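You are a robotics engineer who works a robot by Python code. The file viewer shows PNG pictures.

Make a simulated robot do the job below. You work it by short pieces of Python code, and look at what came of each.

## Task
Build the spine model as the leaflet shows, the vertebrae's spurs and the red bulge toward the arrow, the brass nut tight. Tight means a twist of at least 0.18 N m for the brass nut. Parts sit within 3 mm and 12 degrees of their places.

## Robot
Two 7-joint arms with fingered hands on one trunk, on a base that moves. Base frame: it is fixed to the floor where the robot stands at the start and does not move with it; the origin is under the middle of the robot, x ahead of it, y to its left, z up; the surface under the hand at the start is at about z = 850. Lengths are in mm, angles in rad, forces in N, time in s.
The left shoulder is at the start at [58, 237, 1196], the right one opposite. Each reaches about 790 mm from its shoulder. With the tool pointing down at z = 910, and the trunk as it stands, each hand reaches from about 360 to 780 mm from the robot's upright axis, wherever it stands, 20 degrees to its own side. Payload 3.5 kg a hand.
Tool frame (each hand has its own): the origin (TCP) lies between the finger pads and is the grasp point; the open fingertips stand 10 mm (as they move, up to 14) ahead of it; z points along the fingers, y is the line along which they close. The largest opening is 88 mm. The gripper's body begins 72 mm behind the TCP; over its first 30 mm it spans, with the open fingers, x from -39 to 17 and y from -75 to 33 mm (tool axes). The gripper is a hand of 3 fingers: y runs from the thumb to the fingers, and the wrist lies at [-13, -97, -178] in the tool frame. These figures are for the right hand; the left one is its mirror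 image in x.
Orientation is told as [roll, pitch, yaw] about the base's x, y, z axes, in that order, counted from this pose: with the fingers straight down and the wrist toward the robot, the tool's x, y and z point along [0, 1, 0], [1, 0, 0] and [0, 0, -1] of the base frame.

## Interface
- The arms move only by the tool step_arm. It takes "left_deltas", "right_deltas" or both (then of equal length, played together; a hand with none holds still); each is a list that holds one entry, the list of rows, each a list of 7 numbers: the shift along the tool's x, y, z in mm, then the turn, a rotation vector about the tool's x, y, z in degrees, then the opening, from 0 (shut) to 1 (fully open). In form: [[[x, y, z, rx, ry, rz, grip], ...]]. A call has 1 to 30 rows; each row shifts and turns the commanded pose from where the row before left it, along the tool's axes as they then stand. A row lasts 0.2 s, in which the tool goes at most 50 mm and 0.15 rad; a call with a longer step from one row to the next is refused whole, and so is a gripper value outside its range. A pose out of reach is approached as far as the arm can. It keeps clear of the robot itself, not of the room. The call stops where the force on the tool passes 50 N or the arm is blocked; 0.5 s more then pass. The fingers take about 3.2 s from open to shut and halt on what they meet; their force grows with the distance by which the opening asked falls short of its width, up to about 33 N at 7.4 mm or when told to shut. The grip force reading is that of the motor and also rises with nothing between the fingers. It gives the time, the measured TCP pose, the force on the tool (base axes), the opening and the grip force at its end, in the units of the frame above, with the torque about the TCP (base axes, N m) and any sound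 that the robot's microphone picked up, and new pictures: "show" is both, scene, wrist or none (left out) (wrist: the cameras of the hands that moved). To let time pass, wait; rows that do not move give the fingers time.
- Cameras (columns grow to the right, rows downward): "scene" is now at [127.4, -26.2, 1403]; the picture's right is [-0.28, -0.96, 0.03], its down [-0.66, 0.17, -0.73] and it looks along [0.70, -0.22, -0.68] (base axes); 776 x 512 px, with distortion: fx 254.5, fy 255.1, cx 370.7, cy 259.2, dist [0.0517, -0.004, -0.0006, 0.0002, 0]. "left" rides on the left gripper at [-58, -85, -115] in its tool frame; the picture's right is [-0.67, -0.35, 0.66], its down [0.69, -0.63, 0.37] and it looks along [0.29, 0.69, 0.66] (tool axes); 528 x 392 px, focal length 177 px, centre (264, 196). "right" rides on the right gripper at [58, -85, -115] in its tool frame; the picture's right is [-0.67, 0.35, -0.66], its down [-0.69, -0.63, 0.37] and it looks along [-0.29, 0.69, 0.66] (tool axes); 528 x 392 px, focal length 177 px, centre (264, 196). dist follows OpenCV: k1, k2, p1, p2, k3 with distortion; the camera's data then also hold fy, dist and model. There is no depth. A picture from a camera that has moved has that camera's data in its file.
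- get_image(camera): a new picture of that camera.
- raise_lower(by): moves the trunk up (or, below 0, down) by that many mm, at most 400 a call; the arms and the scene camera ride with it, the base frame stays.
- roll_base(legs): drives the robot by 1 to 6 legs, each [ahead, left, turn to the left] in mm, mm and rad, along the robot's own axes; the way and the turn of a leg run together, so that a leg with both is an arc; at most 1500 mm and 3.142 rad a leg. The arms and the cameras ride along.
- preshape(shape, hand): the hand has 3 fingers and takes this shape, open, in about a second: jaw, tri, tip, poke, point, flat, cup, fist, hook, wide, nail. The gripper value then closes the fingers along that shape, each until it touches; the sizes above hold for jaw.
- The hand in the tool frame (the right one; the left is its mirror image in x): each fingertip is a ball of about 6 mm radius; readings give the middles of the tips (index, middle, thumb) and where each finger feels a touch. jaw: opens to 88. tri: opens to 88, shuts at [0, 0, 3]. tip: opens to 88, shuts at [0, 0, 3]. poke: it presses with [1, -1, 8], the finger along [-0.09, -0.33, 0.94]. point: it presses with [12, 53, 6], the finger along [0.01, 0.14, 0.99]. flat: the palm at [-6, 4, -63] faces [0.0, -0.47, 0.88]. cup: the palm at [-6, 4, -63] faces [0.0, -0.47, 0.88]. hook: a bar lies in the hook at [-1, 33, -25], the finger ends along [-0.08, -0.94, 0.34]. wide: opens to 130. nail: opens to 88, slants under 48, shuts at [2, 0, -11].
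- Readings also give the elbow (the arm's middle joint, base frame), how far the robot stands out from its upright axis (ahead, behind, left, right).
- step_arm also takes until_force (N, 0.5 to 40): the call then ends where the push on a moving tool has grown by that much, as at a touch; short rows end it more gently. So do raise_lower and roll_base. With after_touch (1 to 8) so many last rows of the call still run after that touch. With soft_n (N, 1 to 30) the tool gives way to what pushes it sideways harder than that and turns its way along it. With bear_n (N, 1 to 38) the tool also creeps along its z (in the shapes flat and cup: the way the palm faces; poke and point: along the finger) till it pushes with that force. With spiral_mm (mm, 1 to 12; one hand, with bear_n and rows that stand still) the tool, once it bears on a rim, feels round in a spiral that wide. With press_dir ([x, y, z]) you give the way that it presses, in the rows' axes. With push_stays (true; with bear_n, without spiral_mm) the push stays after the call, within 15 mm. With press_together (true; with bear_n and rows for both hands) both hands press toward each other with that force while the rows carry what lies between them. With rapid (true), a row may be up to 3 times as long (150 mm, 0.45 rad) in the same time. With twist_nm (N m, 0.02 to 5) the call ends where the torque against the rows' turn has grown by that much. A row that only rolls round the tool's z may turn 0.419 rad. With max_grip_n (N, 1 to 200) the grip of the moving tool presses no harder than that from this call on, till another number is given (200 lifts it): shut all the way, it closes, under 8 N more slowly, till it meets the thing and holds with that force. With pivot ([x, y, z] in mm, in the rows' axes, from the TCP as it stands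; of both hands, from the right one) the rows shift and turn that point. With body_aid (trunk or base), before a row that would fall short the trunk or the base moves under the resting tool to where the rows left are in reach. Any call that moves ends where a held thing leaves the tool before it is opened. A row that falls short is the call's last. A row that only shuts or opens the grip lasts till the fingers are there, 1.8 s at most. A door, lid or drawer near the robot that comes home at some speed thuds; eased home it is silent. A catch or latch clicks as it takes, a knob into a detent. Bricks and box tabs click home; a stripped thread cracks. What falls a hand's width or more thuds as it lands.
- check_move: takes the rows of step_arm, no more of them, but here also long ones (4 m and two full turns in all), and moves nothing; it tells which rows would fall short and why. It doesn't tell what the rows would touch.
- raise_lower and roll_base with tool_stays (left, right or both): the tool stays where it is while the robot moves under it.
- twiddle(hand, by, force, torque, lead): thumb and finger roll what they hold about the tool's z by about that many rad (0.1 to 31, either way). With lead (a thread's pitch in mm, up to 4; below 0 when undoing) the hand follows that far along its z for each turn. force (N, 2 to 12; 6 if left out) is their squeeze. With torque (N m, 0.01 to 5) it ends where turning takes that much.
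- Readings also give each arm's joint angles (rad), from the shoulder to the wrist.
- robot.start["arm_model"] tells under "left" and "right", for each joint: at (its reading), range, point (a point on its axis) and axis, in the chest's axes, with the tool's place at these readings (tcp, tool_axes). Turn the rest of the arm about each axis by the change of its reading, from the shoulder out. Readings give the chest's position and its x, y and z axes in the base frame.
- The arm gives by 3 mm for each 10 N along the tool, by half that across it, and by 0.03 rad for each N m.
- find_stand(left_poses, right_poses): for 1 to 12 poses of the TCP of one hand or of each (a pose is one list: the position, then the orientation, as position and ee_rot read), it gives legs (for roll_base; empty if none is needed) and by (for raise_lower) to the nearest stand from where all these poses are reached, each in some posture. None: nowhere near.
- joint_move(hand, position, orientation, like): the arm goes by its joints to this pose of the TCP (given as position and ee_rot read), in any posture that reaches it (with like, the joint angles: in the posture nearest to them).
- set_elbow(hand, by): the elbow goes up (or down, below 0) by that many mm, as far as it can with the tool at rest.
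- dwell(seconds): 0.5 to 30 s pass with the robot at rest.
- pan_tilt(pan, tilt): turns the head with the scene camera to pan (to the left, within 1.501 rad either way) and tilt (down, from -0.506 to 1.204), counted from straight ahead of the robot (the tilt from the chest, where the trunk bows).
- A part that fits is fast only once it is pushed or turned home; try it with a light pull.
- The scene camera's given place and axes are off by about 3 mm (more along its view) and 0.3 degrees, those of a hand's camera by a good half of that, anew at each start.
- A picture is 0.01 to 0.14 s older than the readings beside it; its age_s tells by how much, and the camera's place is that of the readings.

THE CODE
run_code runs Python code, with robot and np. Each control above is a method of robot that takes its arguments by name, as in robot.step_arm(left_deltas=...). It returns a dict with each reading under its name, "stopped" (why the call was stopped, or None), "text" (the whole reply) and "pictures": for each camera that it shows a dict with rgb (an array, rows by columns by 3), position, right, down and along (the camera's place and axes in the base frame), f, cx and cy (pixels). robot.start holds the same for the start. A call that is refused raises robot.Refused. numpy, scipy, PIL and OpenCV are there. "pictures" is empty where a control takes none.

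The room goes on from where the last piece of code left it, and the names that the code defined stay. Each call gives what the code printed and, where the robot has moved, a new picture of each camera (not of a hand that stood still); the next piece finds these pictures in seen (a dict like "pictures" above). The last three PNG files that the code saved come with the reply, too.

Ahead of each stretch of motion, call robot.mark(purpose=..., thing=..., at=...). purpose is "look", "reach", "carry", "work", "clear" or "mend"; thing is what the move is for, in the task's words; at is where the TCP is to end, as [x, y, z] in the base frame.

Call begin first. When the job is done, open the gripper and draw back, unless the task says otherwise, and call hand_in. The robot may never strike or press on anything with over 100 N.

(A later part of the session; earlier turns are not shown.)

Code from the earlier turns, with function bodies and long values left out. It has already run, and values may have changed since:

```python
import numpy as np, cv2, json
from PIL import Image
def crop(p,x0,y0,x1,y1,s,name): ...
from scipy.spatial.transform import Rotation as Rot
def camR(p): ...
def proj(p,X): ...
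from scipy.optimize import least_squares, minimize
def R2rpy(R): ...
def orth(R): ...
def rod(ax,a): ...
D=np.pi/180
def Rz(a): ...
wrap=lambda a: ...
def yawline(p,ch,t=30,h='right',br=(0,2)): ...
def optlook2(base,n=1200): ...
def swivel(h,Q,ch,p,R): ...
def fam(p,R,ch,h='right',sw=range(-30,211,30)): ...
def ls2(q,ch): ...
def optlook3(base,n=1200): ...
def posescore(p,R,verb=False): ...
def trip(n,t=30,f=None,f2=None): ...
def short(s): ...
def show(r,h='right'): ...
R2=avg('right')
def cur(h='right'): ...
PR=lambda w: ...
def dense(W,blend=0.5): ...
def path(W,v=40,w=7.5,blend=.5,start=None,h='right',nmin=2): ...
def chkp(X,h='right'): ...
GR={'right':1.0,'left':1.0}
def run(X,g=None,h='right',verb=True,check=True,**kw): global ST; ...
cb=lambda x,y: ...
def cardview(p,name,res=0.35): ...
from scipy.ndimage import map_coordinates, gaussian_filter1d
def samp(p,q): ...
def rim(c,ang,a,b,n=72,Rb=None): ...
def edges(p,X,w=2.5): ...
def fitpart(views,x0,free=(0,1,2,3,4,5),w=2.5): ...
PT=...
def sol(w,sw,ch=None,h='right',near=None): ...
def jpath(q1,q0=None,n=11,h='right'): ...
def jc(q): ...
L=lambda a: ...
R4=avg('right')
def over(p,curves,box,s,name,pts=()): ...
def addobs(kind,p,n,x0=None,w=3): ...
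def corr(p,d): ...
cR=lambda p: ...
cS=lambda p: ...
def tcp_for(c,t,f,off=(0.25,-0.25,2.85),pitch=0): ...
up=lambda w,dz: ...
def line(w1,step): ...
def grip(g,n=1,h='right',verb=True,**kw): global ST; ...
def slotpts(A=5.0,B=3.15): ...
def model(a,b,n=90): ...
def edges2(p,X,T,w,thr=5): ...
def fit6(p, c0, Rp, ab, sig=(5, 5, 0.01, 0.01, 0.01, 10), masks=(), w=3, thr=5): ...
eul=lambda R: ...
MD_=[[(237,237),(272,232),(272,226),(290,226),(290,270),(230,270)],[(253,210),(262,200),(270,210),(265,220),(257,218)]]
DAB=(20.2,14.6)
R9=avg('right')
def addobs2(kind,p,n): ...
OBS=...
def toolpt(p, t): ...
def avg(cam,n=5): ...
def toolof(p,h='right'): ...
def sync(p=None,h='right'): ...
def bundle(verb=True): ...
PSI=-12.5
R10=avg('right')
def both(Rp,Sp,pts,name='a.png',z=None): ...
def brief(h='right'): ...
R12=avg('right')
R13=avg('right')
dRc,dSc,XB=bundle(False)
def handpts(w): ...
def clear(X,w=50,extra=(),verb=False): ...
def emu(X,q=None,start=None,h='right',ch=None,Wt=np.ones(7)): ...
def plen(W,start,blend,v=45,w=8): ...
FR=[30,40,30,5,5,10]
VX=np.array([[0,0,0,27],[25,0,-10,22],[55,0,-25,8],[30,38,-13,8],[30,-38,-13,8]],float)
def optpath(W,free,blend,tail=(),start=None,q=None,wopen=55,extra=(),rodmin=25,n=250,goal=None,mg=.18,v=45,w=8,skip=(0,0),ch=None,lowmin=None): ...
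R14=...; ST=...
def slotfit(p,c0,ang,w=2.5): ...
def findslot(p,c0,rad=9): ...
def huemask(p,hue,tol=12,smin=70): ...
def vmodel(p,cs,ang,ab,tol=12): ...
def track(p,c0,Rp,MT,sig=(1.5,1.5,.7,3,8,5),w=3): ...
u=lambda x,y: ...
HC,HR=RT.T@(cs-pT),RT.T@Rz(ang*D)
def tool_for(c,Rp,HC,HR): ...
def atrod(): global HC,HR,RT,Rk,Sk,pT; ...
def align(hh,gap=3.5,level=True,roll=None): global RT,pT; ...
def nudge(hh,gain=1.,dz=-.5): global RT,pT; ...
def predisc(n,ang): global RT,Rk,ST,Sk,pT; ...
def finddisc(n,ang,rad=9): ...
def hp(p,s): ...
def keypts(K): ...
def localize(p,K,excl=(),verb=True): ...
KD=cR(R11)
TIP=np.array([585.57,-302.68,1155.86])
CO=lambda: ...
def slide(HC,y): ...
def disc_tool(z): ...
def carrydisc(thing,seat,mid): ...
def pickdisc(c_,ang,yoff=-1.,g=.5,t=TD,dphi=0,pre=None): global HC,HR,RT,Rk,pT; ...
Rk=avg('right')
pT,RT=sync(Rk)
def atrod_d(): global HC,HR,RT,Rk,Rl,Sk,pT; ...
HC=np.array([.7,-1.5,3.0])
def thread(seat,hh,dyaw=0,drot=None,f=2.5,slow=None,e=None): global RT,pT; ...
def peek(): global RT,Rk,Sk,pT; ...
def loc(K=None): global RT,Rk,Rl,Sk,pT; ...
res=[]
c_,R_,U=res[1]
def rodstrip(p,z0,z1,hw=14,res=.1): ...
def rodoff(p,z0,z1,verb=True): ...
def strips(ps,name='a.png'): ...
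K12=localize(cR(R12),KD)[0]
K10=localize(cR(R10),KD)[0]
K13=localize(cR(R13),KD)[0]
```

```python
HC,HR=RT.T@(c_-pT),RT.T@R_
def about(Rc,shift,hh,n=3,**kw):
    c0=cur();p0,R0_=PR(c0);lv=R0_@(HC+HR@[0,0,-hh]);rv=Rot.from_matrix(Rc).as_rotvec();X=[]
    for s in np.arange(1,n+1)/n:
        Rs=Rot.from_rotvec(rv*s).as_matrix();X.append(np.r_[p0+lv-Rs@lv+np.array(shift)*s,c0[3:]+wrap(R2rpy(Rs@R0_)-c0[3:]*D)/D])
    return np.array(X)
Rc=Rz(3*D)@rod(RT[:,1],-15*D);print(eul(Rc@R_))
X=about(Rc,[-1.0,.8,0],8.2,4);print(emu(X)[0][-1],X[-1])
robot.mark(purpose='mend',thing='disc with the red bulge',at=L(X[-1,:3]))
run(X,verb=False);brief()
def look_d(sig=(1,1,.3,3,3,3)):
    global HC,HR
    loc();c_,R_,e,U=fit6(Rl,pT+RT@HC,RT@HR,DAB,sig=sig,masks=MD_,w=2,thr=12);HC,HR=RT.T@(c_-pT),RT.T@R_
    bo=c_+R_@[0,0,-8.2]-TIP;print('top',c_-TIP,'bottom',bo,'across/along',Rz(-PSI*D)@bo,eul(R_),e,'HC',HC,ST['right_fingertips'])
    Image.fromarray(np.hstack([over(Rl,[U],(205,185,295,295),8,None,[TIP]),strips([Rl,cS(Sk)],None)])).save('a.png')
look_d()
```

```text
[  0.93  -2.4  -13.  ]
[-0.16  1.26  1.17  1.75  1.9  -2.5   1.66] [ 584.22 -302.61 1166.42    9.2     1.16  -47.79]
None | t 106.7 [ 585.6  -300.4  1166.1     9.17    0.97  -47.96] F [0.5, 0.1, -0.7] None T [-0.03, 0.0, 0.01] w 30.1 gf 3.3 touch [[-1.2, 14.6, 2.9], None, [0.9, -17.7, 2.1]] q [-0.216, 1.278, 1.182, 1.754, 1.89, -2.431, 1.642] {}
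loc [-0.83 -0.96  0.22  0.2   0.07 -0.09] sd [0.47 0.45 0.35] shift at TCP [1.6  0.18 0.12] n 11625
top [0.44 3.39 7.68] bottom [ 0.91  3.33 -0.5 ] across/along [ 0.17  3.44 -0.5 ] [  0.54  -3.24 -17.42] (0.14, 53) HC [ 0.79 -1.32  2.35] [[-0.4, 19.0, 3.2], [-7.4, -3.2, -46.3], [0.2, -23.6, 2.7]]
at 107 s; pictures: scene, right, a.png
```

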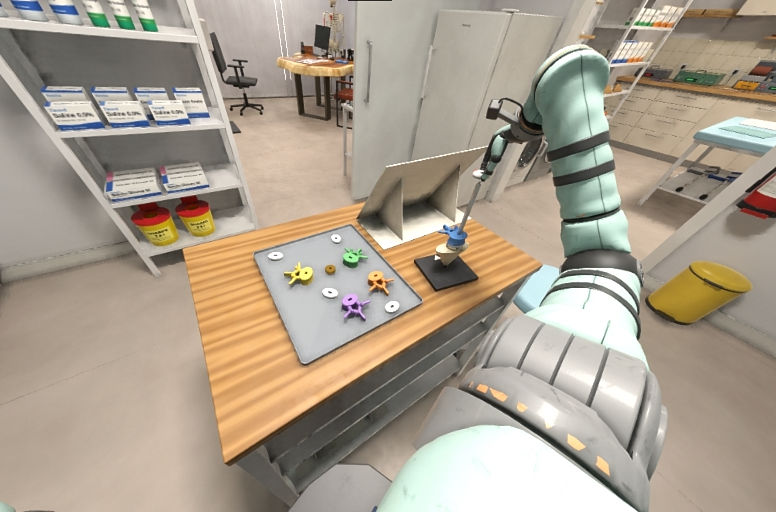

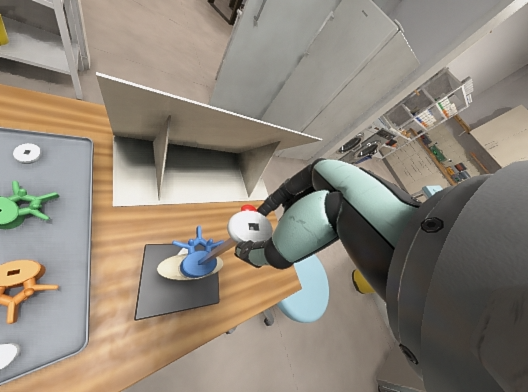

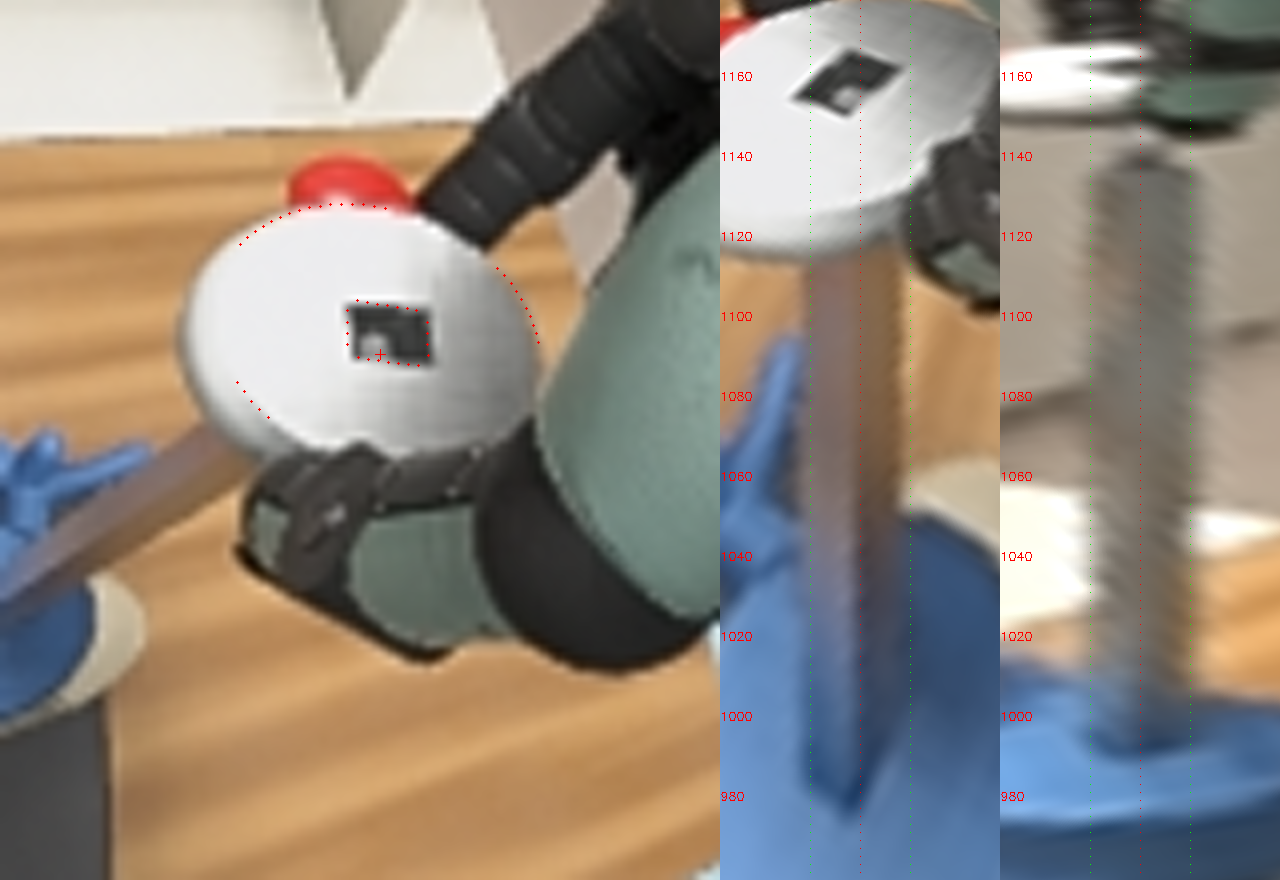

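```python
AL=Rz(PSI*D)[:,1];AC=Rz(PSI*D)[:,0]
c0=cur();sh=np.r_[-2.0*AL,0,0,1.5]
X=[c0+sh*.5,c0+sh]+[up(c0+sh,-z) for z in(.7,1.4,2.2,3,4,5.2,6.6,8,9.5,11)]
run(np.array(X),until_force=2.0,verb=False);brief();look_d()
```

```text
stopped in row 7 (right hand): the force on the tool changed by as much as was asked; the commanded pose now lies on the row's line, as far along as the tool got | t 108.6 [ 583.4  -303.6  1163.8     9.17    0.74  -46.24] F [0.5, -0.8, 1.8] None T [0.03, 0.0, -0.01] w 30.5 gf 3.6 touch [[-0.3, 16.3, 3.5], None, [0.6, -17.4, 2.8]] q [-0.201, 1.264, 1.189, 1.751, 1.881, -2.424, 1.593] {}
loc [-0.61  0.2  -0.07  0.11  0.18 -0.03] sd [0.46 0.43 0.34] shift at TCP [ 0.12  0.09 -0.03] n 12276
top [-0.22  0.48  5.88] bottom [ 0.65  0.75 -2.27] across/along [ 0.47  0.88 -2.27] [  3.56  -5.26 -16.72] (0.13, 56) HC [ 0.68 -0.66  2.16] [[0.4, 19.9, 2.6], [-7.4, -3.2, -46.3], [0.2, -23.6, 2.7]]
at 109 s; pictures: scene, a.png
```

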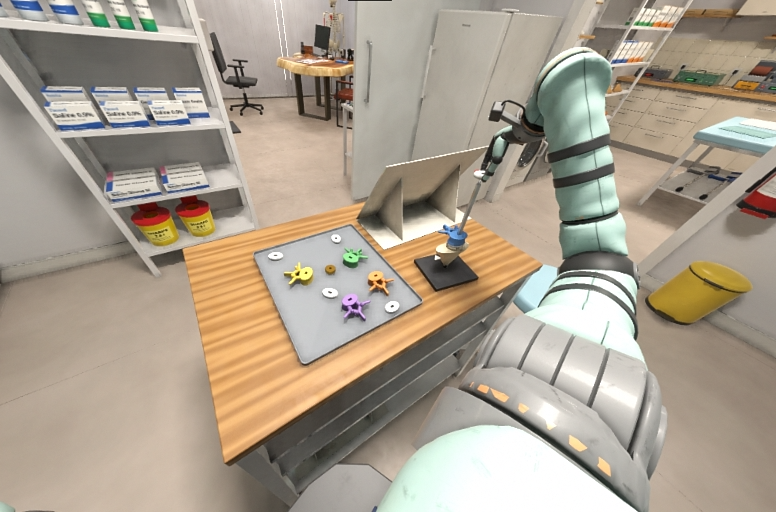

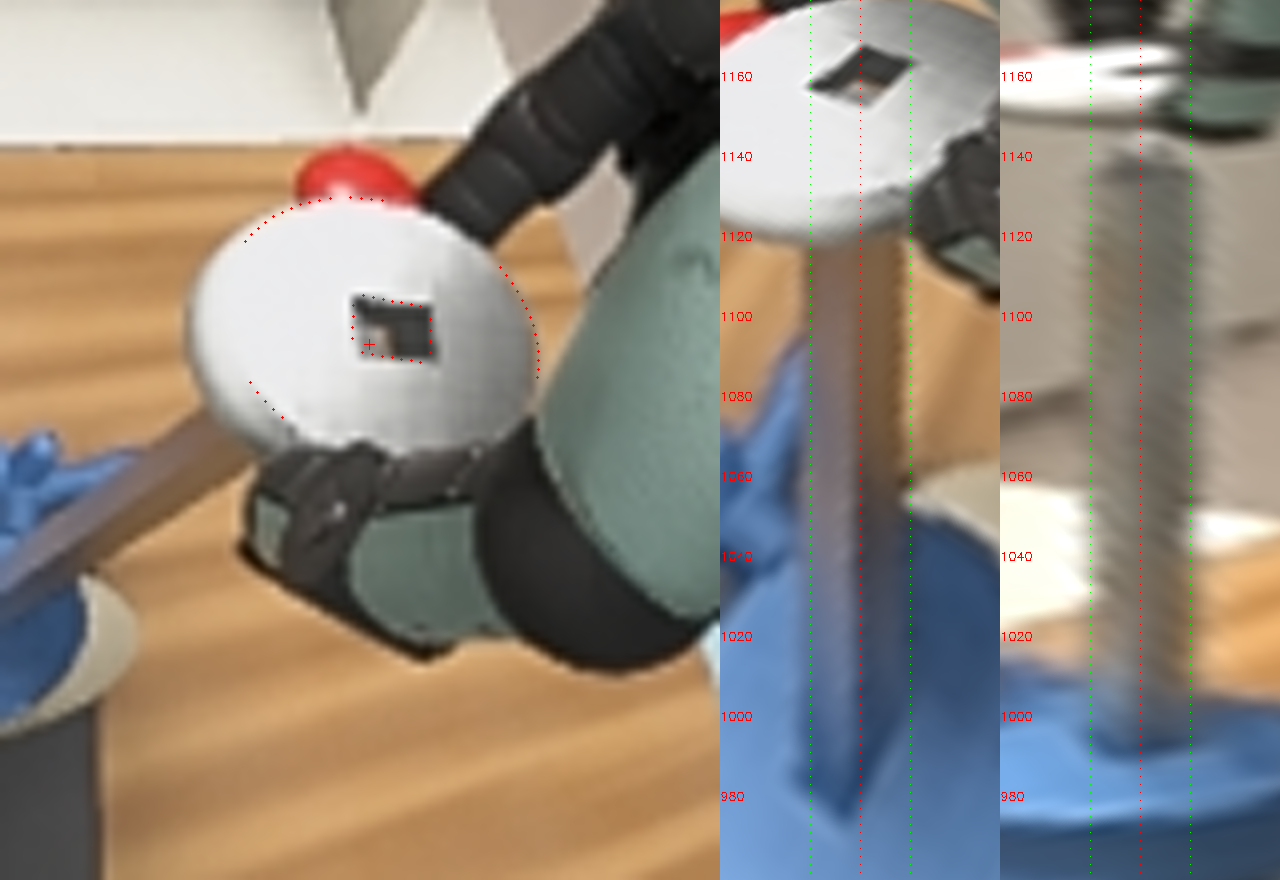

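```python
c0=cur();sh=np.r_[.9*AC,0,0,0]
X=[c0+sh*.5,c0+sh,c0+sh]+[up(c0+sh,-z) for z in(.6,1.3,2.1,3,4,5.2,6.6,8,9.5)]
run(np.array(X),until_force=2.0,verb=False);brief();look_d()
```

```text
None | t 111.3 [ 585.4  -303.9  1154.7     9.11    0.69  -46.41] F [-0.5, 0.2, 0.0] None T [0.01, -0.01, 0.0] w 30.4 gf 3.6 touch [[-0.9, 16.1, 2.5], None, [0.5, -17.9, 1.9]] q [-0.194, 1.237, 1.173, 1.765, 1.852, -2.407, 1.578] {}
loc [-0.7  -0.74  0.2   0.17  0.08 -0.05] sd [0.45 0.44 0.33] shift at TCP [1.27 0.14 0.09] n 12050
top [ 0.21  0.84 -3.73] bottom [  0.59   0.8  -11.92] across/along [  0.4    0.9  -11.92] [  0.38  -2.68 -15.11] (0.14, 55) HC [ 0.51 -0.98  2.03] [[0.4, 19.9, 2.6], [-7.4, -2.9, -44.8], [-1.0, -23.3, 1.1]]
at 111 s; pictures: scene, right, a.png
```

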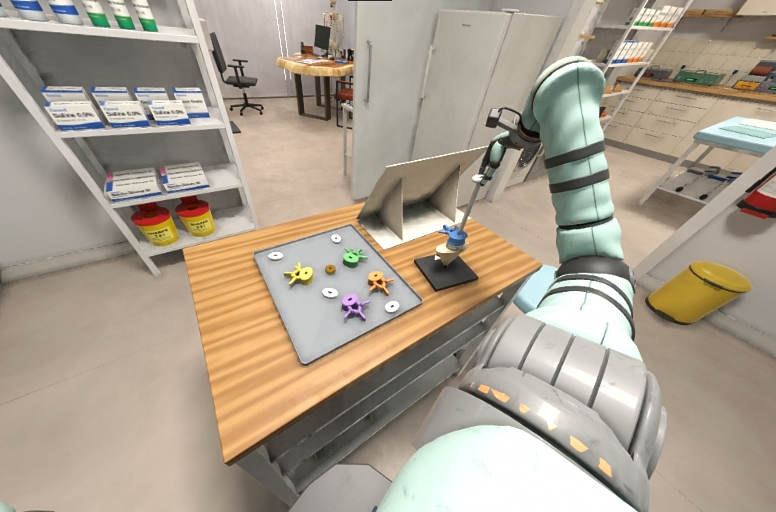

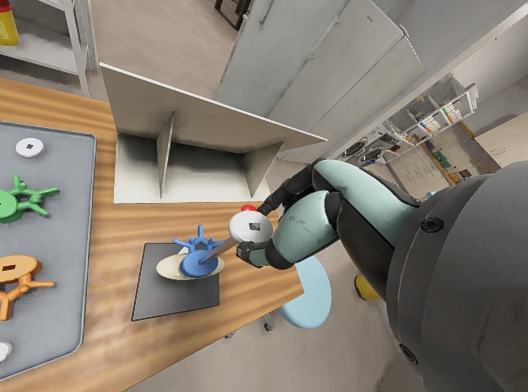

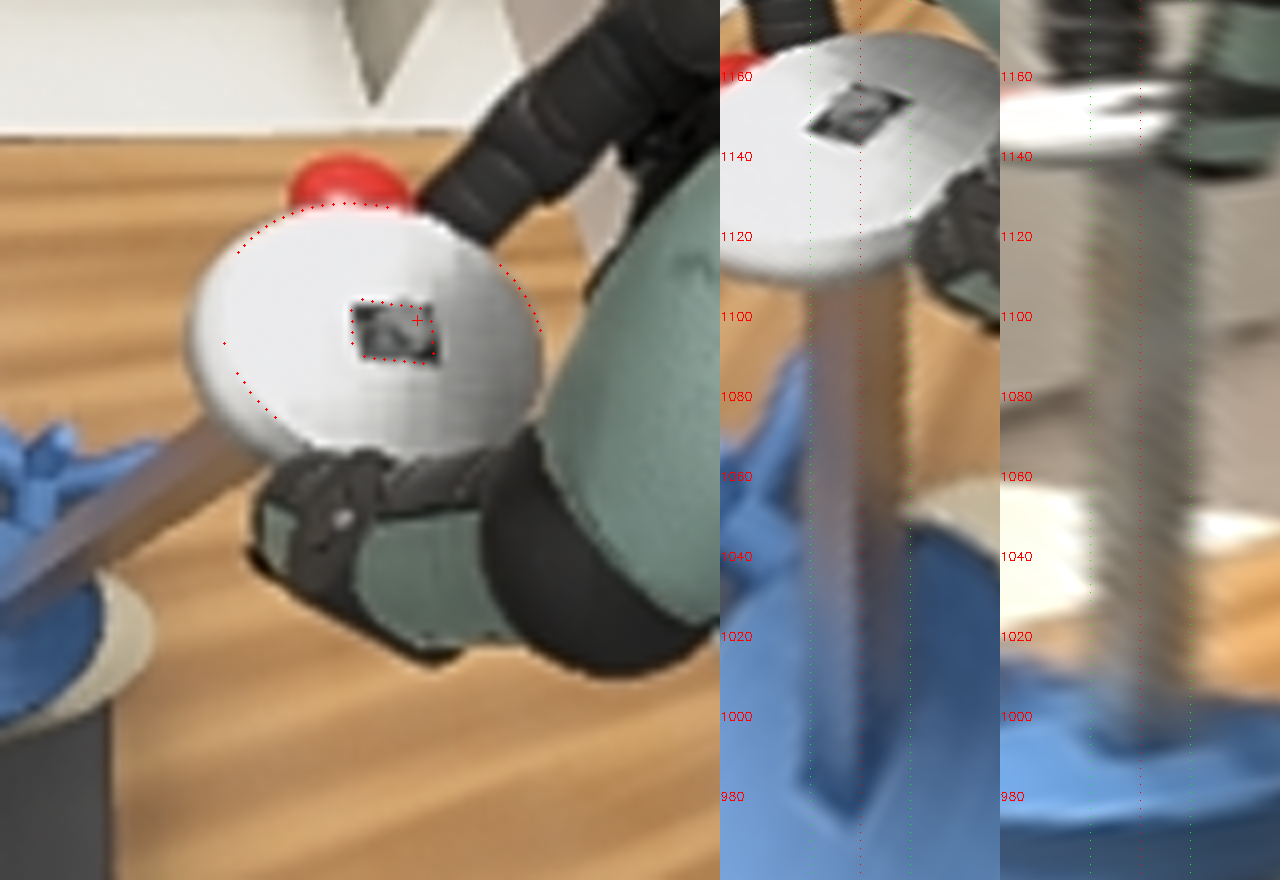

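```python
robot.mark(purpose='carry',thing='disc with the red bulge',at=[585,-304,1000])
c0=cur();c1=c0+np.r_[-.4*AL,0,0,1.5];X=[up(c0+(c1-c0)*min(1,z/4),-z) for z in np.arange(2,19,2)]
p1,R1_=PR(X[-1]);pv=p1+R1_@[0,-1,3.5];wl=X[-1]
for i in range(1,5):X.append(tcp_for(pv-[0,0,2.5*i],wl[3]+15*i/4,wl[5],(0,-1,3.5),wl[4]))
wl=X[-1];zs=np.r_[np.arange(wl[2]-5,1005,-5),np.arange(1004,994,-1.5)]
X+=[np.r_[wl[:2],z,wl[3:]] for z in zs]
run(np.array(X),until_force=2.5,verb=False);brief();peek()
```

```text
stopped in row 7 (right hand): the force on the tool changed by as much as was asked; the commanded pose now lies on the row's line, as far along as the tool got | t 113.2 [ 584.9  -304.3  1144.6     9.05    0.92  -45.03] F [0.8, -0.7, 0.1] None T [-0.03, 0.02, 0.0] w 28.6 gf 4.3 touch [[-0.1, 15.9, 3.3], None, [0.6, -17.0, 3.0]] q [-0.182, 1.208, 1.168, 1.772, 1.833, -2.393, 1.532] {}
at 113 s; pictures: scene, right, a.png
```

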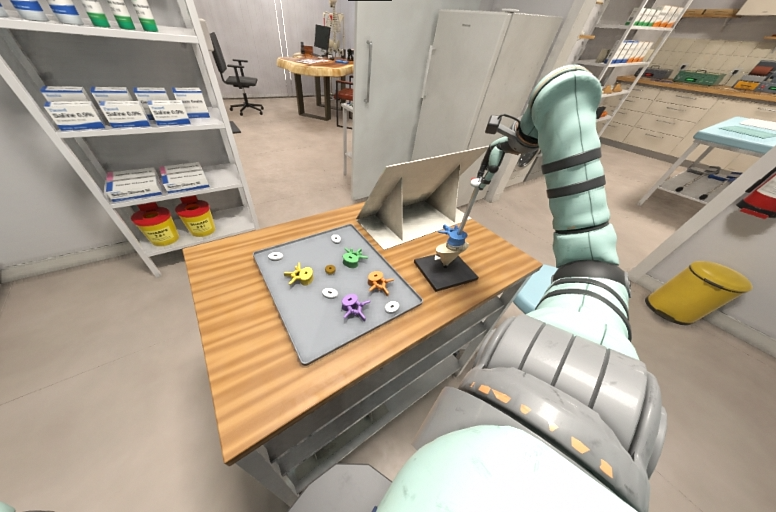

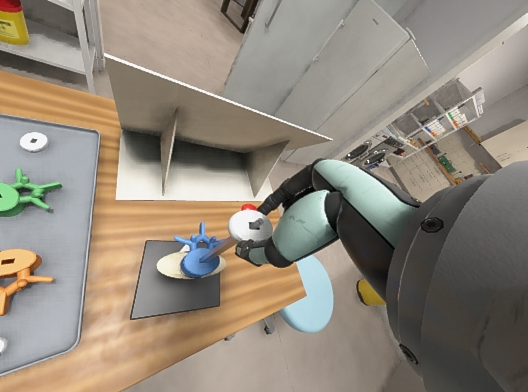

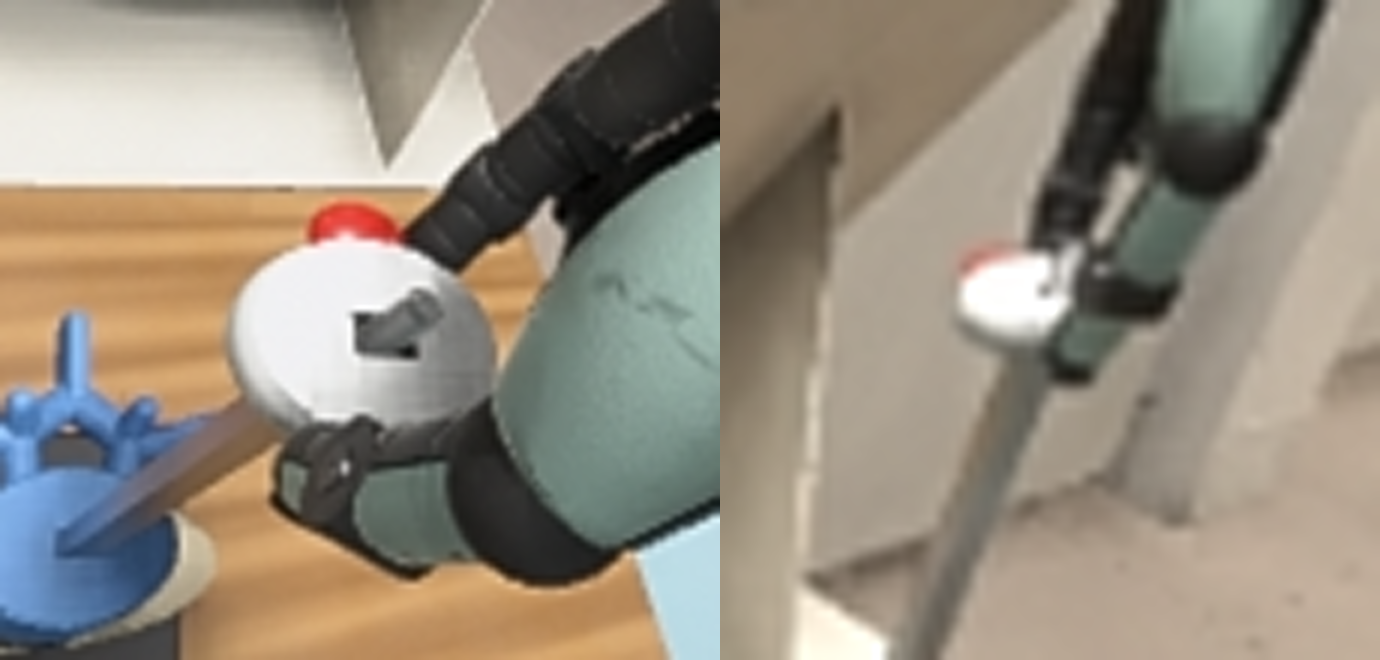

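```python
loc();zt=(pT+RT@HC)[2];print(zt)
def topview(p,z,res=.08,hw=30):
    s=np.arange(hw,-hw,-res);A_,B_=np.meshgrid(s,s,indexing='ij');q=proj(p,np.r_[TIP[:2],z]+A_.ravel()[:,None]*AC+B_.ravel()[:,None]*AL).astype(np.float32)
    im=np.clip(cv2.remap(p['rgbf'].astype(np.float32),q[:,0].reshape(A_.shape),q[:,1].reshape(A_.shape),cv2.INTER_CUBIC),0,255).astype(np.uint8);n=len(s)
    for k in(-5,0,5):im[::8,int(n/2+k/res)]=[255,0,0]
    for k in(-3,0,3):im[int(n/2+k/res),::8]=[255,0,0]
    return im
Image.fromarray(np.hstack([topview(Rl,zt),topview(Rl,zt-4)])).save('b.png')
c_,R_,e,U=fit6(Rl,pT+RT@HC,RT@HR,DAB,sig=(1,1,.3,2,2,4),masks=MD_+[[(252,223),(260,216),(266,221),(258,228.5),(252,228)]],w=2,thr=8);print(c_-TIP,eul(R_),e)
over(Rl,[U],(215,195,285,255),14,'a.png',[TIP])
```

```text
loc [-0.7   0.96  0.75  0.2   0.14 -0.03] sd [0.43 0.43 0.32] shift at TCP [ 0.01 -0.25 -0.99] n 12399
1142.4417238510243
[  0.13   0.1  -13.27] [ -0.36  -3.72 -16.24] (0.1, 55)
at 113 s; pictures: b.png, a.png
```

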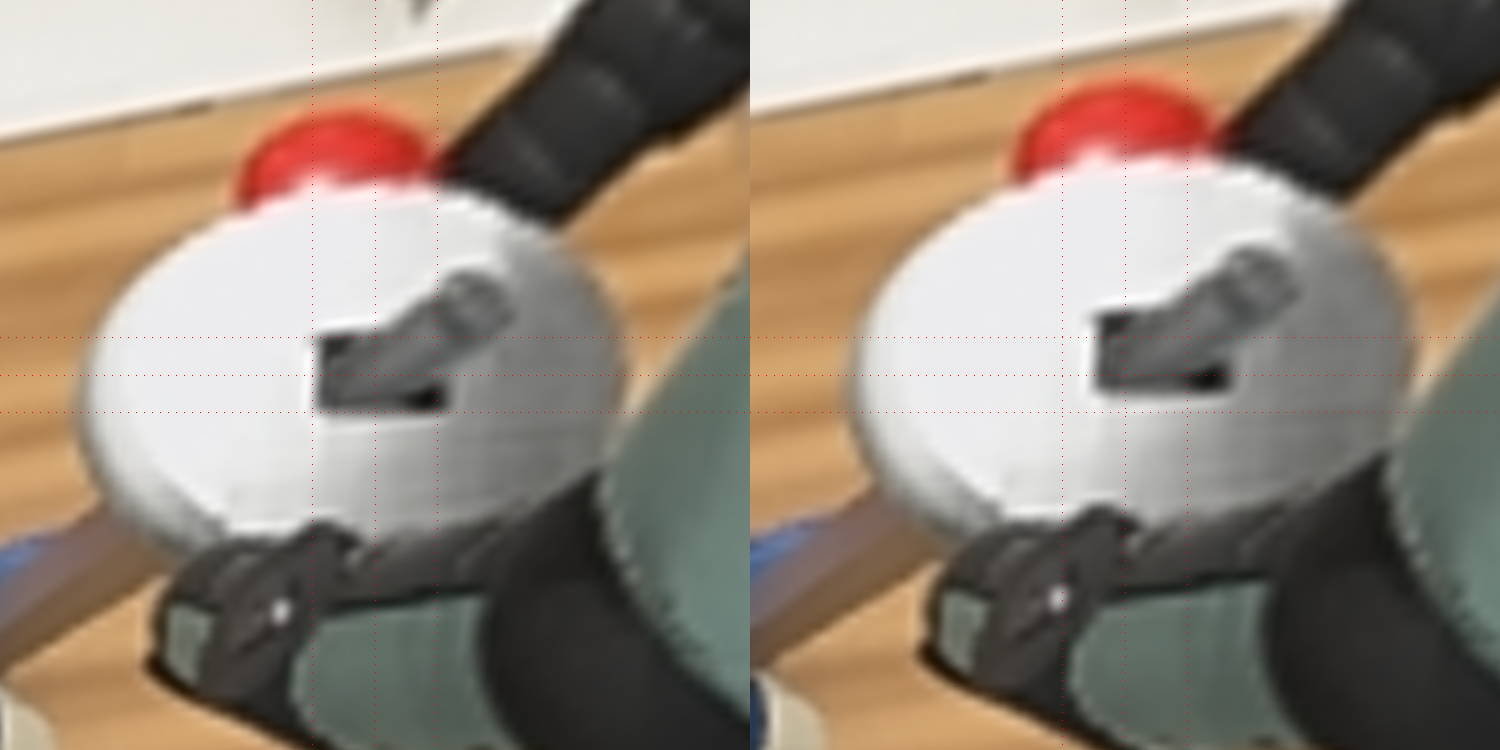

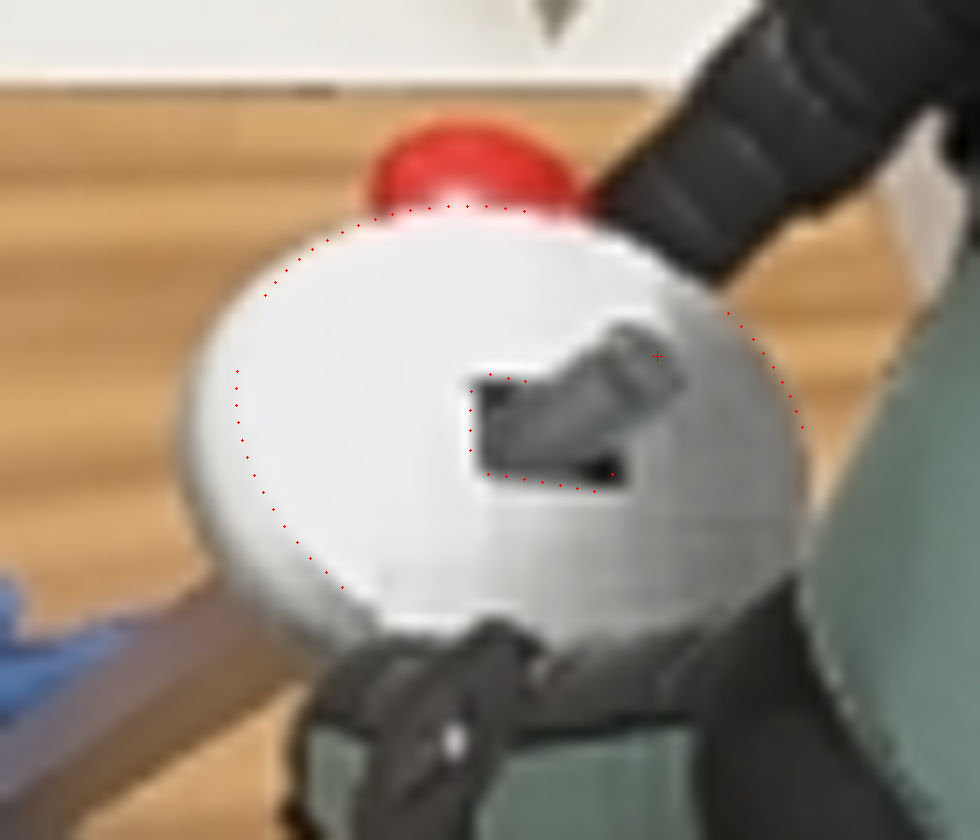

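```python
c0=cur();c1=c0+np.r_[.3*AC,0,0,-3];X=[c0+(c1-c0)*.5]+[up(c1,-z) for z in(.5,1.5,3,5,7,9)]
p1,R1_=PR(X[-1]);pv=p1+R1_@[0,-1,3.5];wl=X[-1]
for i in range(1,5):X.append(tcp_for(pv-[0,0,2.5*i],wl[3]+15*i/4,wl[5],(0,-1,3.5),wl[4]))
wl=X[-1];zs=np.r_[np.arange(wl[2]-5,1005,-5),np.arange(1004,994,-1.5)]
X+=[np.r_[wl[:2],z,wl[3:]] for z in zs]
run(np.array(X),until_force=3.5,verb=False);brief();peek()
```

```text
stopped in row 9 (right hand): the force on the tool changed by as much as was asked; the commanded pose now lies on the row's line, as far along as the tool got | t 121.9 [ 583.7  -306.   1002.6    24.06    0.57  -47.56] F [0.1, -1.2, 2.0] None T [-0.05, -0.03, -0.04] w 28.4 gf 4.5 touch [[-0.2, 15.8, 4.5], None, [-0.6, -18.1, 3.2]] q [0.003, 0.672, 1.215, 1.861, 1.412, -2.089, 1.138] {}
at 122 s; pictures: scene, right, a.png
```

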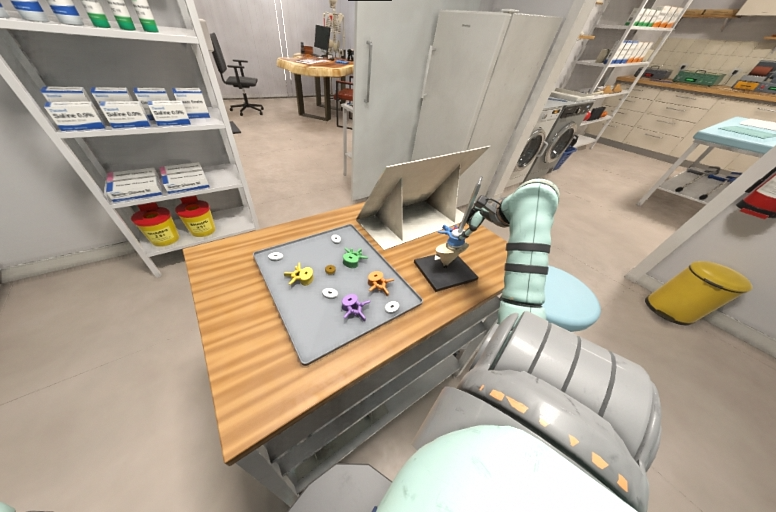

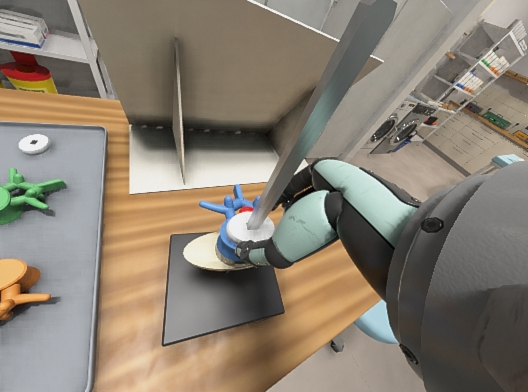

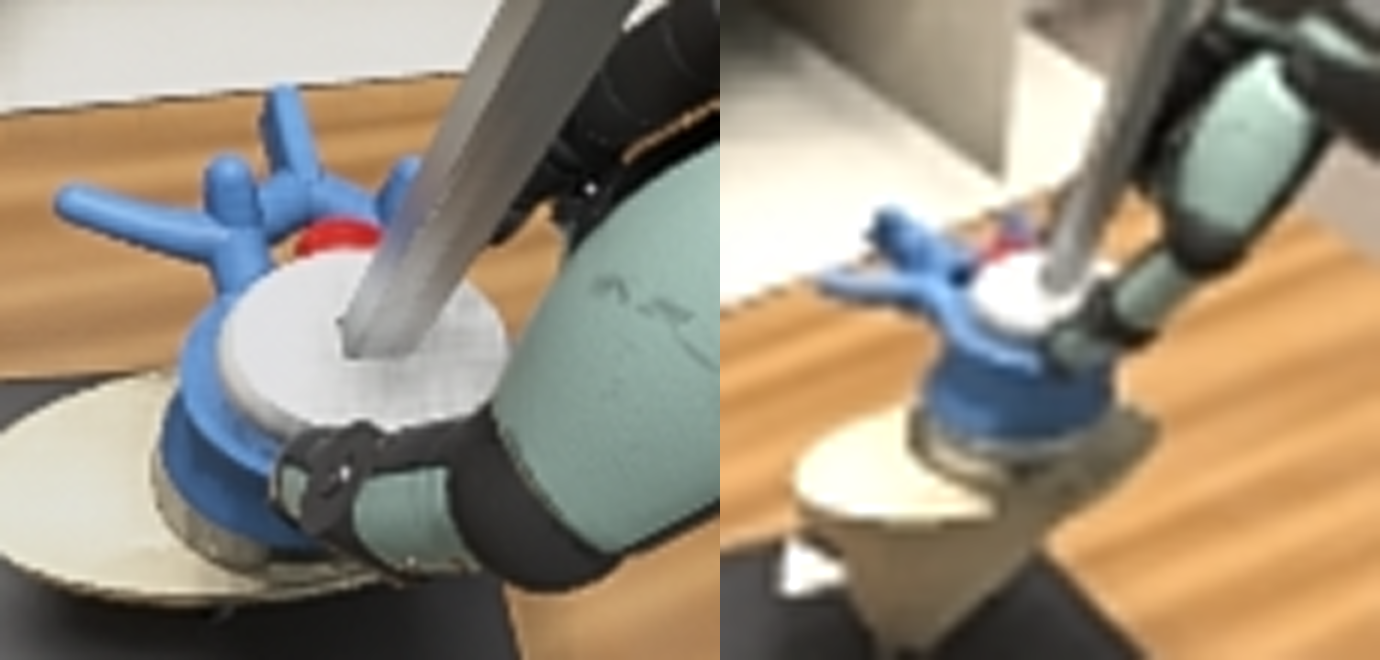

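```python
HD,HV=9.,25.
c0=cur();TG=-30
wg=tcp_for([755,-66.5,866.5],TG,30,(-.8,-2,3))
VXn=VX*[-1,1,1,1]
print('over');Wa,Xa,Qa=optpath([c0+[-14,-13,35,0,0,0],c0+[-22,-20,235,-10,0,10],np.r_[700,-110,1100,-15,0,10],up(wg,42)],{1:[8,8,15,5,3,8],2:FR},[.5,.4,.5],tail=[wg],skip=(3,0),lowmin=945,n=150)
print(Qa[-1])
print('round');Wb,Xb,Qb=optpath([c0+[-50,-45,40,0,0,0],c0+[-110,20,50,10,0,0],np.r_[600,-130,1010,0,0,-10],up(wg,42)],{0:[8,8,8,2,2,3],1:FR,2:FR},.5,tail=[wg],skip=(2,0),lowmin=945,n=250)
print(Qb[-1])
wr=np.r_[586,-303,1185,TG,0,77.5]
for Q in(Qa,Qb):
    W2,X2,Q2=optpath([up(wg,90),[680,-180,1120,TG,0,50],up(wr,45),wr],{1:FR},.5,tail=[up(wr,-z) for z in(30,100,168)],start=wg,q=Q[-1],extra=VXn,rodmin=10,skip=(0,3),n=60,mg=.12)
    print(Q2[-4:])
```

```text
over
cost 18.3 rows 17 minmargin 0.48 err 0.003
[[ 572. -319. 1036.   24.    1.  -48.]
 [ 570. -332. 1216.   16.    2.  -32.]
 [ 684. -125. 1039.  -12.   -4.    5.]
 [ 756.  -64.  911.  -30.    0.   30.]]
[ 0.18  0.67  0.16  1.8   0.79 -1.39  0.02]
round
cost 16.0 rows 16 minmargin 0.25 err 0.003
[[ 572. -303. 1005.   25.    1.  -46.]
 [ 500. -246. 1035.   27.  -13.  -44.]
 [ 654. -114.  995.   -0.   -3.    9.]
 [ 756.  -64.  911.  -30.    0.   30.]]
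[ 0.22  0.5   0.3   1.8   0.74 -1.47 -0.13]
cost 15.6 rows 14 minmargin 0.07 err 0.004
[[ 756.  -64.  959.  -30.    0.   30.]
 [ 652. -219. 1096.  -35.    3.   63.]
 [ 586. -303. 1230.  -30.    0.   78.]
 [ 586. -303. 1185.  -30.    0.   78.]]
[[-0.34  1.43  1.25  1.2   2.76 -2.36 -0.75]
 [-0.3   1.35  1.21  1.26  2.7  -2.33 -0.78]
 [-0.22  1.17  1.15  1.35  2.56 -2.3  -0.87]
 [-0.15  1.01  1.11  1.38  2.41 -2.3  -0.97]]
cost 16.9 rows 14 minmargin 0.06 err 0.004
[[ 756.  -64.  959.  -30.    0.   30.]
 [ 695. -216. 1055.  -35.   12.   63.]
 [ 586. -303. 1230.  -30.    0.   78.]
 [ 586. -303. 1185.  -30.    0.   78.]]
[[-0.21  1.4   1.23  1.21  2.77 -2.5  -0.63]
 [-0.18  1.32  1.21  1.27  2.71 -2.48 -0.65]
 [-0.1   1.13  1.18  1.36  2.58 -2.49 -0.72]
 [-0.03  0.96  1.17  1.38  2.44 -2.52 -0.82]]
at 122 s; pictures: none, as the robot has not moved
```

```python
wg=tcp_for([755,-66.5,866.5],TG,28,(-.8,-2,3));Wa[-1]=up(wg,42);Wa[1][:3]=[562,-332,1238]
robot.mark(purpose='clear',thing='disc with the red bulge',at=L(cur()[:3]))
grip(.56,verb=False);brief();sync()
X=path(Wa,blend=[.5,.35,.5],v=42,w=7.5);clear(X,56)
robot.mark(purpose='reach',thing='green vertebra',at=L(wg[:3]))
def prevert(n,ang):
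    global ST,Rk,Sk,pT,RT
    ST=robot.preshape(shape='jaw',hand='right');GR['right']=1.
    Rk=avg('right');Sk=avg('scene');pT,RT=sync(Rk)
    over(cR(Rk),[rim(XB[n],ang,*PT[n][4:])],(150,150,330,310),6,'a.png',[XB[n]]);crop(Sk,410,170,500,290,7,'b.png')
if run(X,g=np.clip(np.linspace(.6,1.3,len(X)),0,1),verb=False):brief();prevert('green',-60)
```

```text
None | t 123.3 [ 583.3  -305.5  1002.2    24.06    0.69  -47.56] F [-0.2, -0.1, -0.3] [0.04, -0.26, 0.76] T [0.01, 0.0, 0.01] w 49.5 gf 0.1 touch None q [0.002, 0.672, 1.213, 1.862, 1.414, -2.091, 1.14] {}
card 90 rod [17, 22, 25, 29, 32, 33, 32, 28, 43, 60, 73, 90, 111, 129, 150, 171, 188, 198] low [991, 1008, 1039, 1081, 1122, 1162, 1186, 1166, 1139, 1111, 1084, 1055, 1026, 995, 964, 932, 911, 900]
None | t 128.1 [755.5  -65.9  912.7  -29.39  -0.4   27.79] F [-0.1, 0.5, 0.1] None T [0.03, 0.03, 0.01] w 77.0 gf 0.2 touch None q [0.222, 0.745, 0.175, 1.862, 0.88, -1.531, 0.154] {}
at 129 s; pictures: scene, right, a.png, b.png
```

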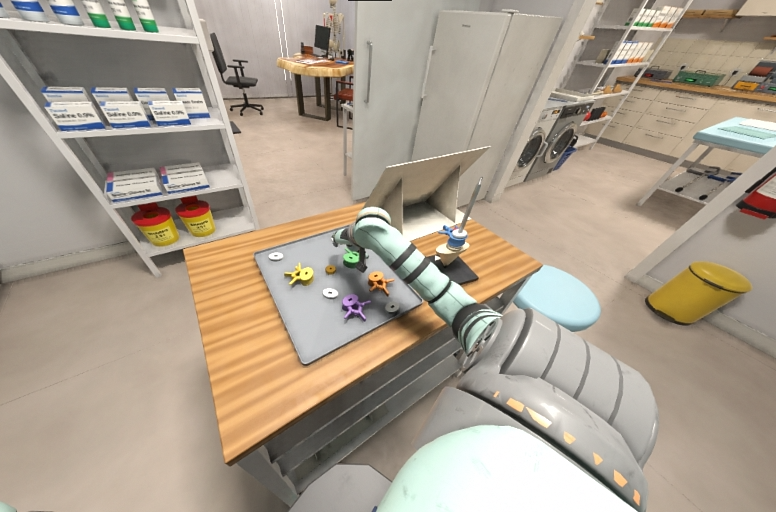

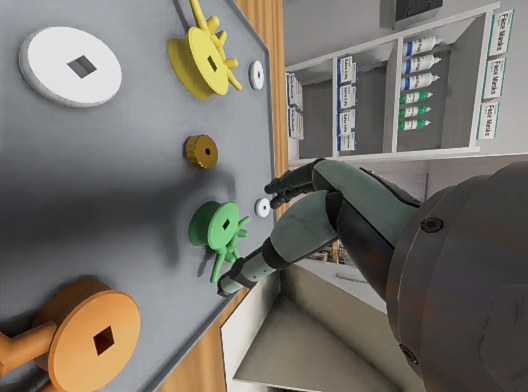

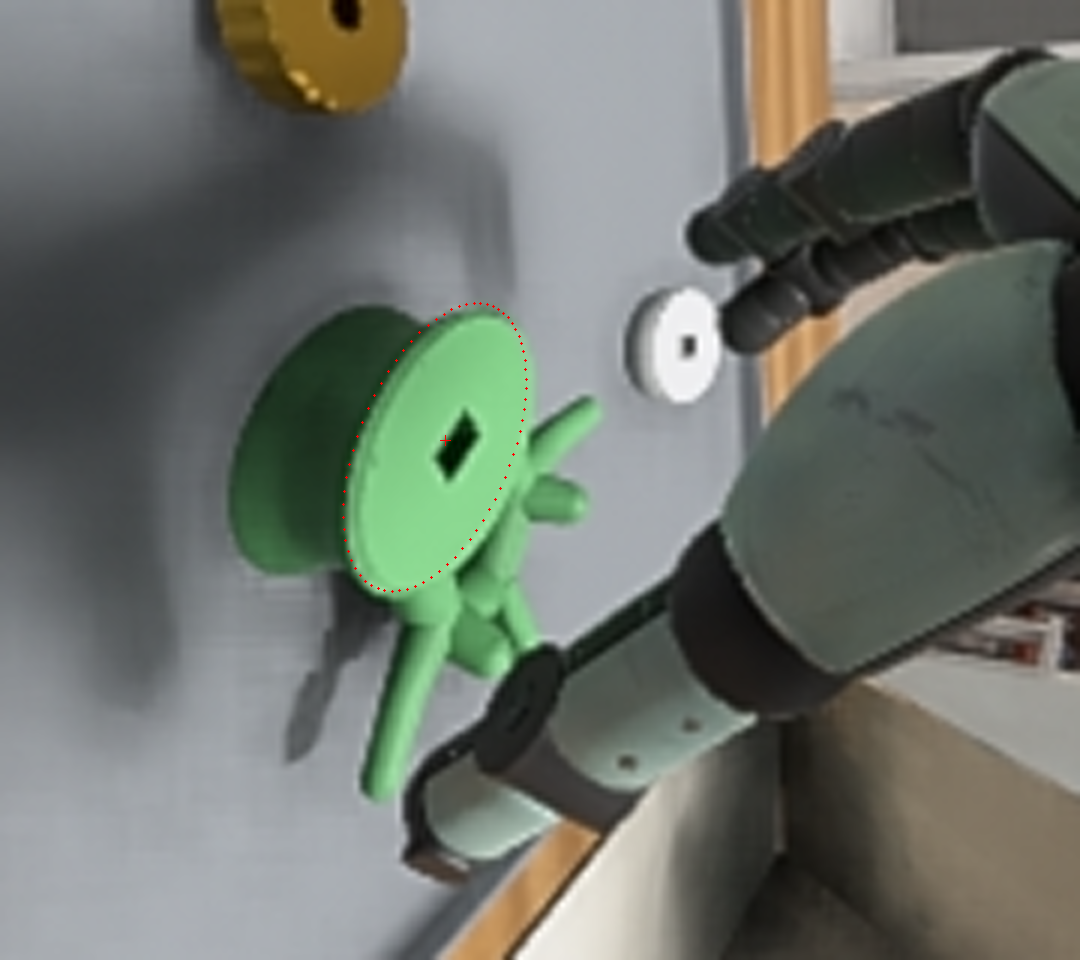

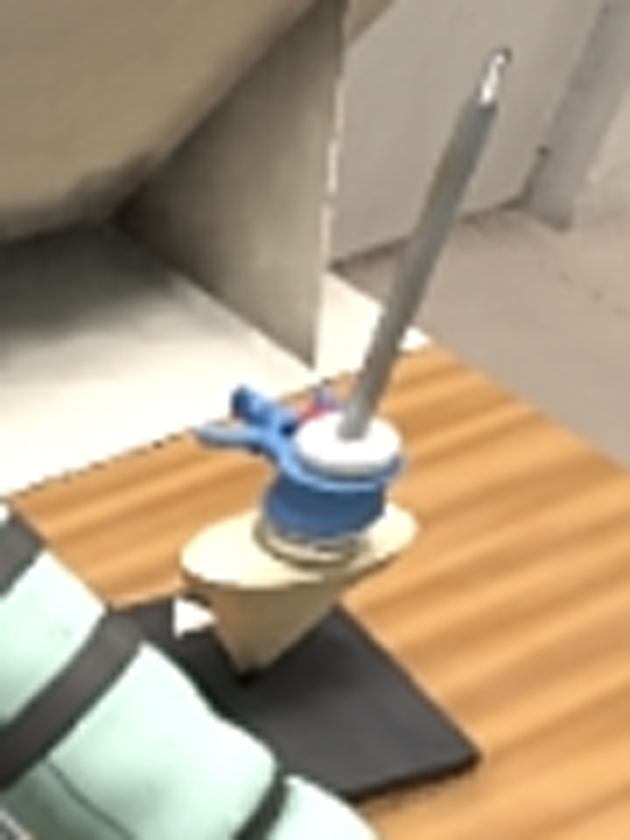

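```python
ANG=dict(purple=185.3,orange=178,yellow=49.7,green=-60,dA=4.4,dB=-45.9,dC=-28.4,dE=-99)
def slotobs(p,n):
    pc=cR(p);sc=np.linalg.norm(proj(pc,XB[n]+[1,0,0])-proj(pc,XB[n]))+np.linalg.norm(proj(pc,XB[n]+[0,1,0])-proj(pc,XB[n]))
    cs=findslot(pc,XB[n],4*sc);cs=findslot(pc,cs,4*sc)
    if sc>1.3:cs,a_,_=slotfit(pc,cs,ANG[n]);print(n,round(a_,1),end='; ')
    return proj(pc,cs)[0]
R16=Rk
for n in['orange','yellow','green','dB','dC','dE']:OBS.append(('R',R16,n,slotobs(R16,n)))
OBS.append(('R',R14,'dR',slotobs(R14,'dR') if ANG.update(dR=-4) is None else 0))
def bundle(verb=True):
    names=sorted({o[2] for o in OBS});X0=np.array([XB[n] if n in XB else [755,1,868] for n in names],float);nn=3*len(names)
    di=[i for i,n in enumerate(names) if n[0]=='d'];vi=[i for i,n in enumerate(names) if n in('blue','green','yellow','orange','purple')]
    V=[]
    for o in OBS:
        if not any(o[1] is v[1] for v in V):V.append((o[0],o[1],[names.index(q[2]) for q in OBS if q[1] is o[1]],np.array([q[3] for q in OBS if q[1] is o[1]])))
    def f(x):
        X=x[12:12+nn].reshape(-1,3);dv=x[12+nn:].reshape(-1,6);r=[(x[:6]-dRc)/.001,x[6:9]/[3,3,7],x[9:12]/.3]
        for (k,p,ii,u),d in zip(V,dv):
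            sg=np.array([.6 if names[i]=='tip' else .2 for i in ii])[:,None]
            r.append(((proj(corr(p,(x[:6] if k=='R' else x[6:12])+d),X[ii])-u)/sg).ravel())
        r+=[(X[di,2]-X[di,2].mean())/.1,(X[vi,2]-X[vi,2].mean())/1.,[(X[di,2].mean()-862.6)/.3],(dv/[.9,.9,.9,.12,.12,.12]).ravel()]
        return np.concatenate(r)
    r=least_squares(f,np.r_[dRc,dSc,X0.ravel(),np.zeros(6*len(V))],loss='soft_l1',f_scale=2,x_scale='jac')
    if verb:
        print('cost',r.cost)
        for n,X in zip(names,r.x[12:12+nn].reshape(-1,3)):print(n,X)
    return dict(zip(names,r.x[12:12+nn].reshape(-1,3)))
XB['nut']=np.array([755,1.5,868.]);ANG['nut']=0
for p in(R2,R4,R9,R13,R16):
    pc=cR(p);cs=findslot(pc,findslot(pc,XB['nut'],5),4);OBS.append(('R',p,'nut',proj(pc,cs)[0]))
XB=bundle()
def pnp(p,ns):
    U=np.array([slotobs(p,n) for n in ns]);X=np.array([XB[n] for n in ns]);pc=cR(p)
    r=least_squares(lambda d:np.r_[(proj(corr(pc,d),X)-U).ravel()/.3,d/[1.2,1.2,1.2,.15,.15,.15]],np.zeros(6),loss='soft_l1',f_scale=2);print('pnp',r.x,np.round(r.fun[:-6]*.3,1))
    return corr(pc,r.x)
Rl=pnp(R16,['orange','yellow','green','dB','dC','dE'])
```

```text
orange 178.5; yellow 50.5; green -61.5; dB -46.9; dR -4.6; cost 22.842002530563832
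blue [617.77 122.38 879.03]
dA [557.47 -74.17 862.62]
dB [680.15  41.4  862.62]
dC [887.95 114.12 862.62]
dD [896.68  24.04 862.62]
dD2 [859.67  63.6  862.61]
dE [875.36 -82.39 862.59]
dR [670.5  103.2  862.61]
green [755.15 -66.46 879.12]
nut [755.31   1.62 867.87]
orange [656.43 -89.43 879.31]
purple [621.81  14.9  878.82]
tip [ 585.96 -302.96 1154.46]
yellow [761.49  71.82 878.82]
orange 178.5; yellow 50.4; green -61.5; dB -46.9; pnp [-1.31 -1.02 -0.58  0.09  0.01 -0.07] [ 0.  -0.  -0.1  0.1 -0.2  0.2  0.  -0.1 -0.1 -0.1  0.4 -0. ]
at 129 s; pictures: none, as the robot has not moved
```

```python
def truepose(Rl,p):
    pt,R=toolof(p);R=camR(Rl)@camR(cR(p)).T@R;return Rl['position']-R@CO(),R
pT,RT=truepose(Rl,R16);err=np.r_[cur()[:3]-pT,0,0,0];print(err)
wg=tcp_for([*XB['green'][:2],866.3],TG,27.5,(-1.2,-2.5,3))
run(path([wg+err],v=12),g=.74,verb=False);brief();sync()
grip(0,2,max_grip_n=10,verb=False);brief();print(ST['right_fingertips'])
R17=avg('right');sync(R17)
crop(R17,190,160,320,290,8,'a.png')
```

```text
[ 0.75 -1.42  0.91  0.    0.    0.  ]
None | t 130.8 [757.2  -63.9  868.8  -29.97   0.    27.67] F [0.3, -0.4, -0.1] None T [0.0, 0.0, 0.0] w 66.2 gf 0.0 touch None q [0.188, 0.702, 0.12, 1.791, 0.756, -1.381, 0.103] {}
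None | t 132.4 [757.2  -63.7  869.   -30.08   0.    27.85] F [0.4, -1.0, -0.3] [-0.04, -0.32, 0.08] T [0.02, 0.02, 0.01] w 43.0 gf 10.2 touch [[4.2, 23.2, 4.4], [-8.1, 22.7, 2.7], [-0.6, -25.1, 3.8]] q [0.188, 0.702, 0.12, 1.792, 0.757, -1.381, 0.103] {}
[[5.0, 27.3, 3.3], [-8.9, 26.6, 2.7], [0.5, -28.9, 2.1]]
at 132 s; pictures: scene, right, a.png
```

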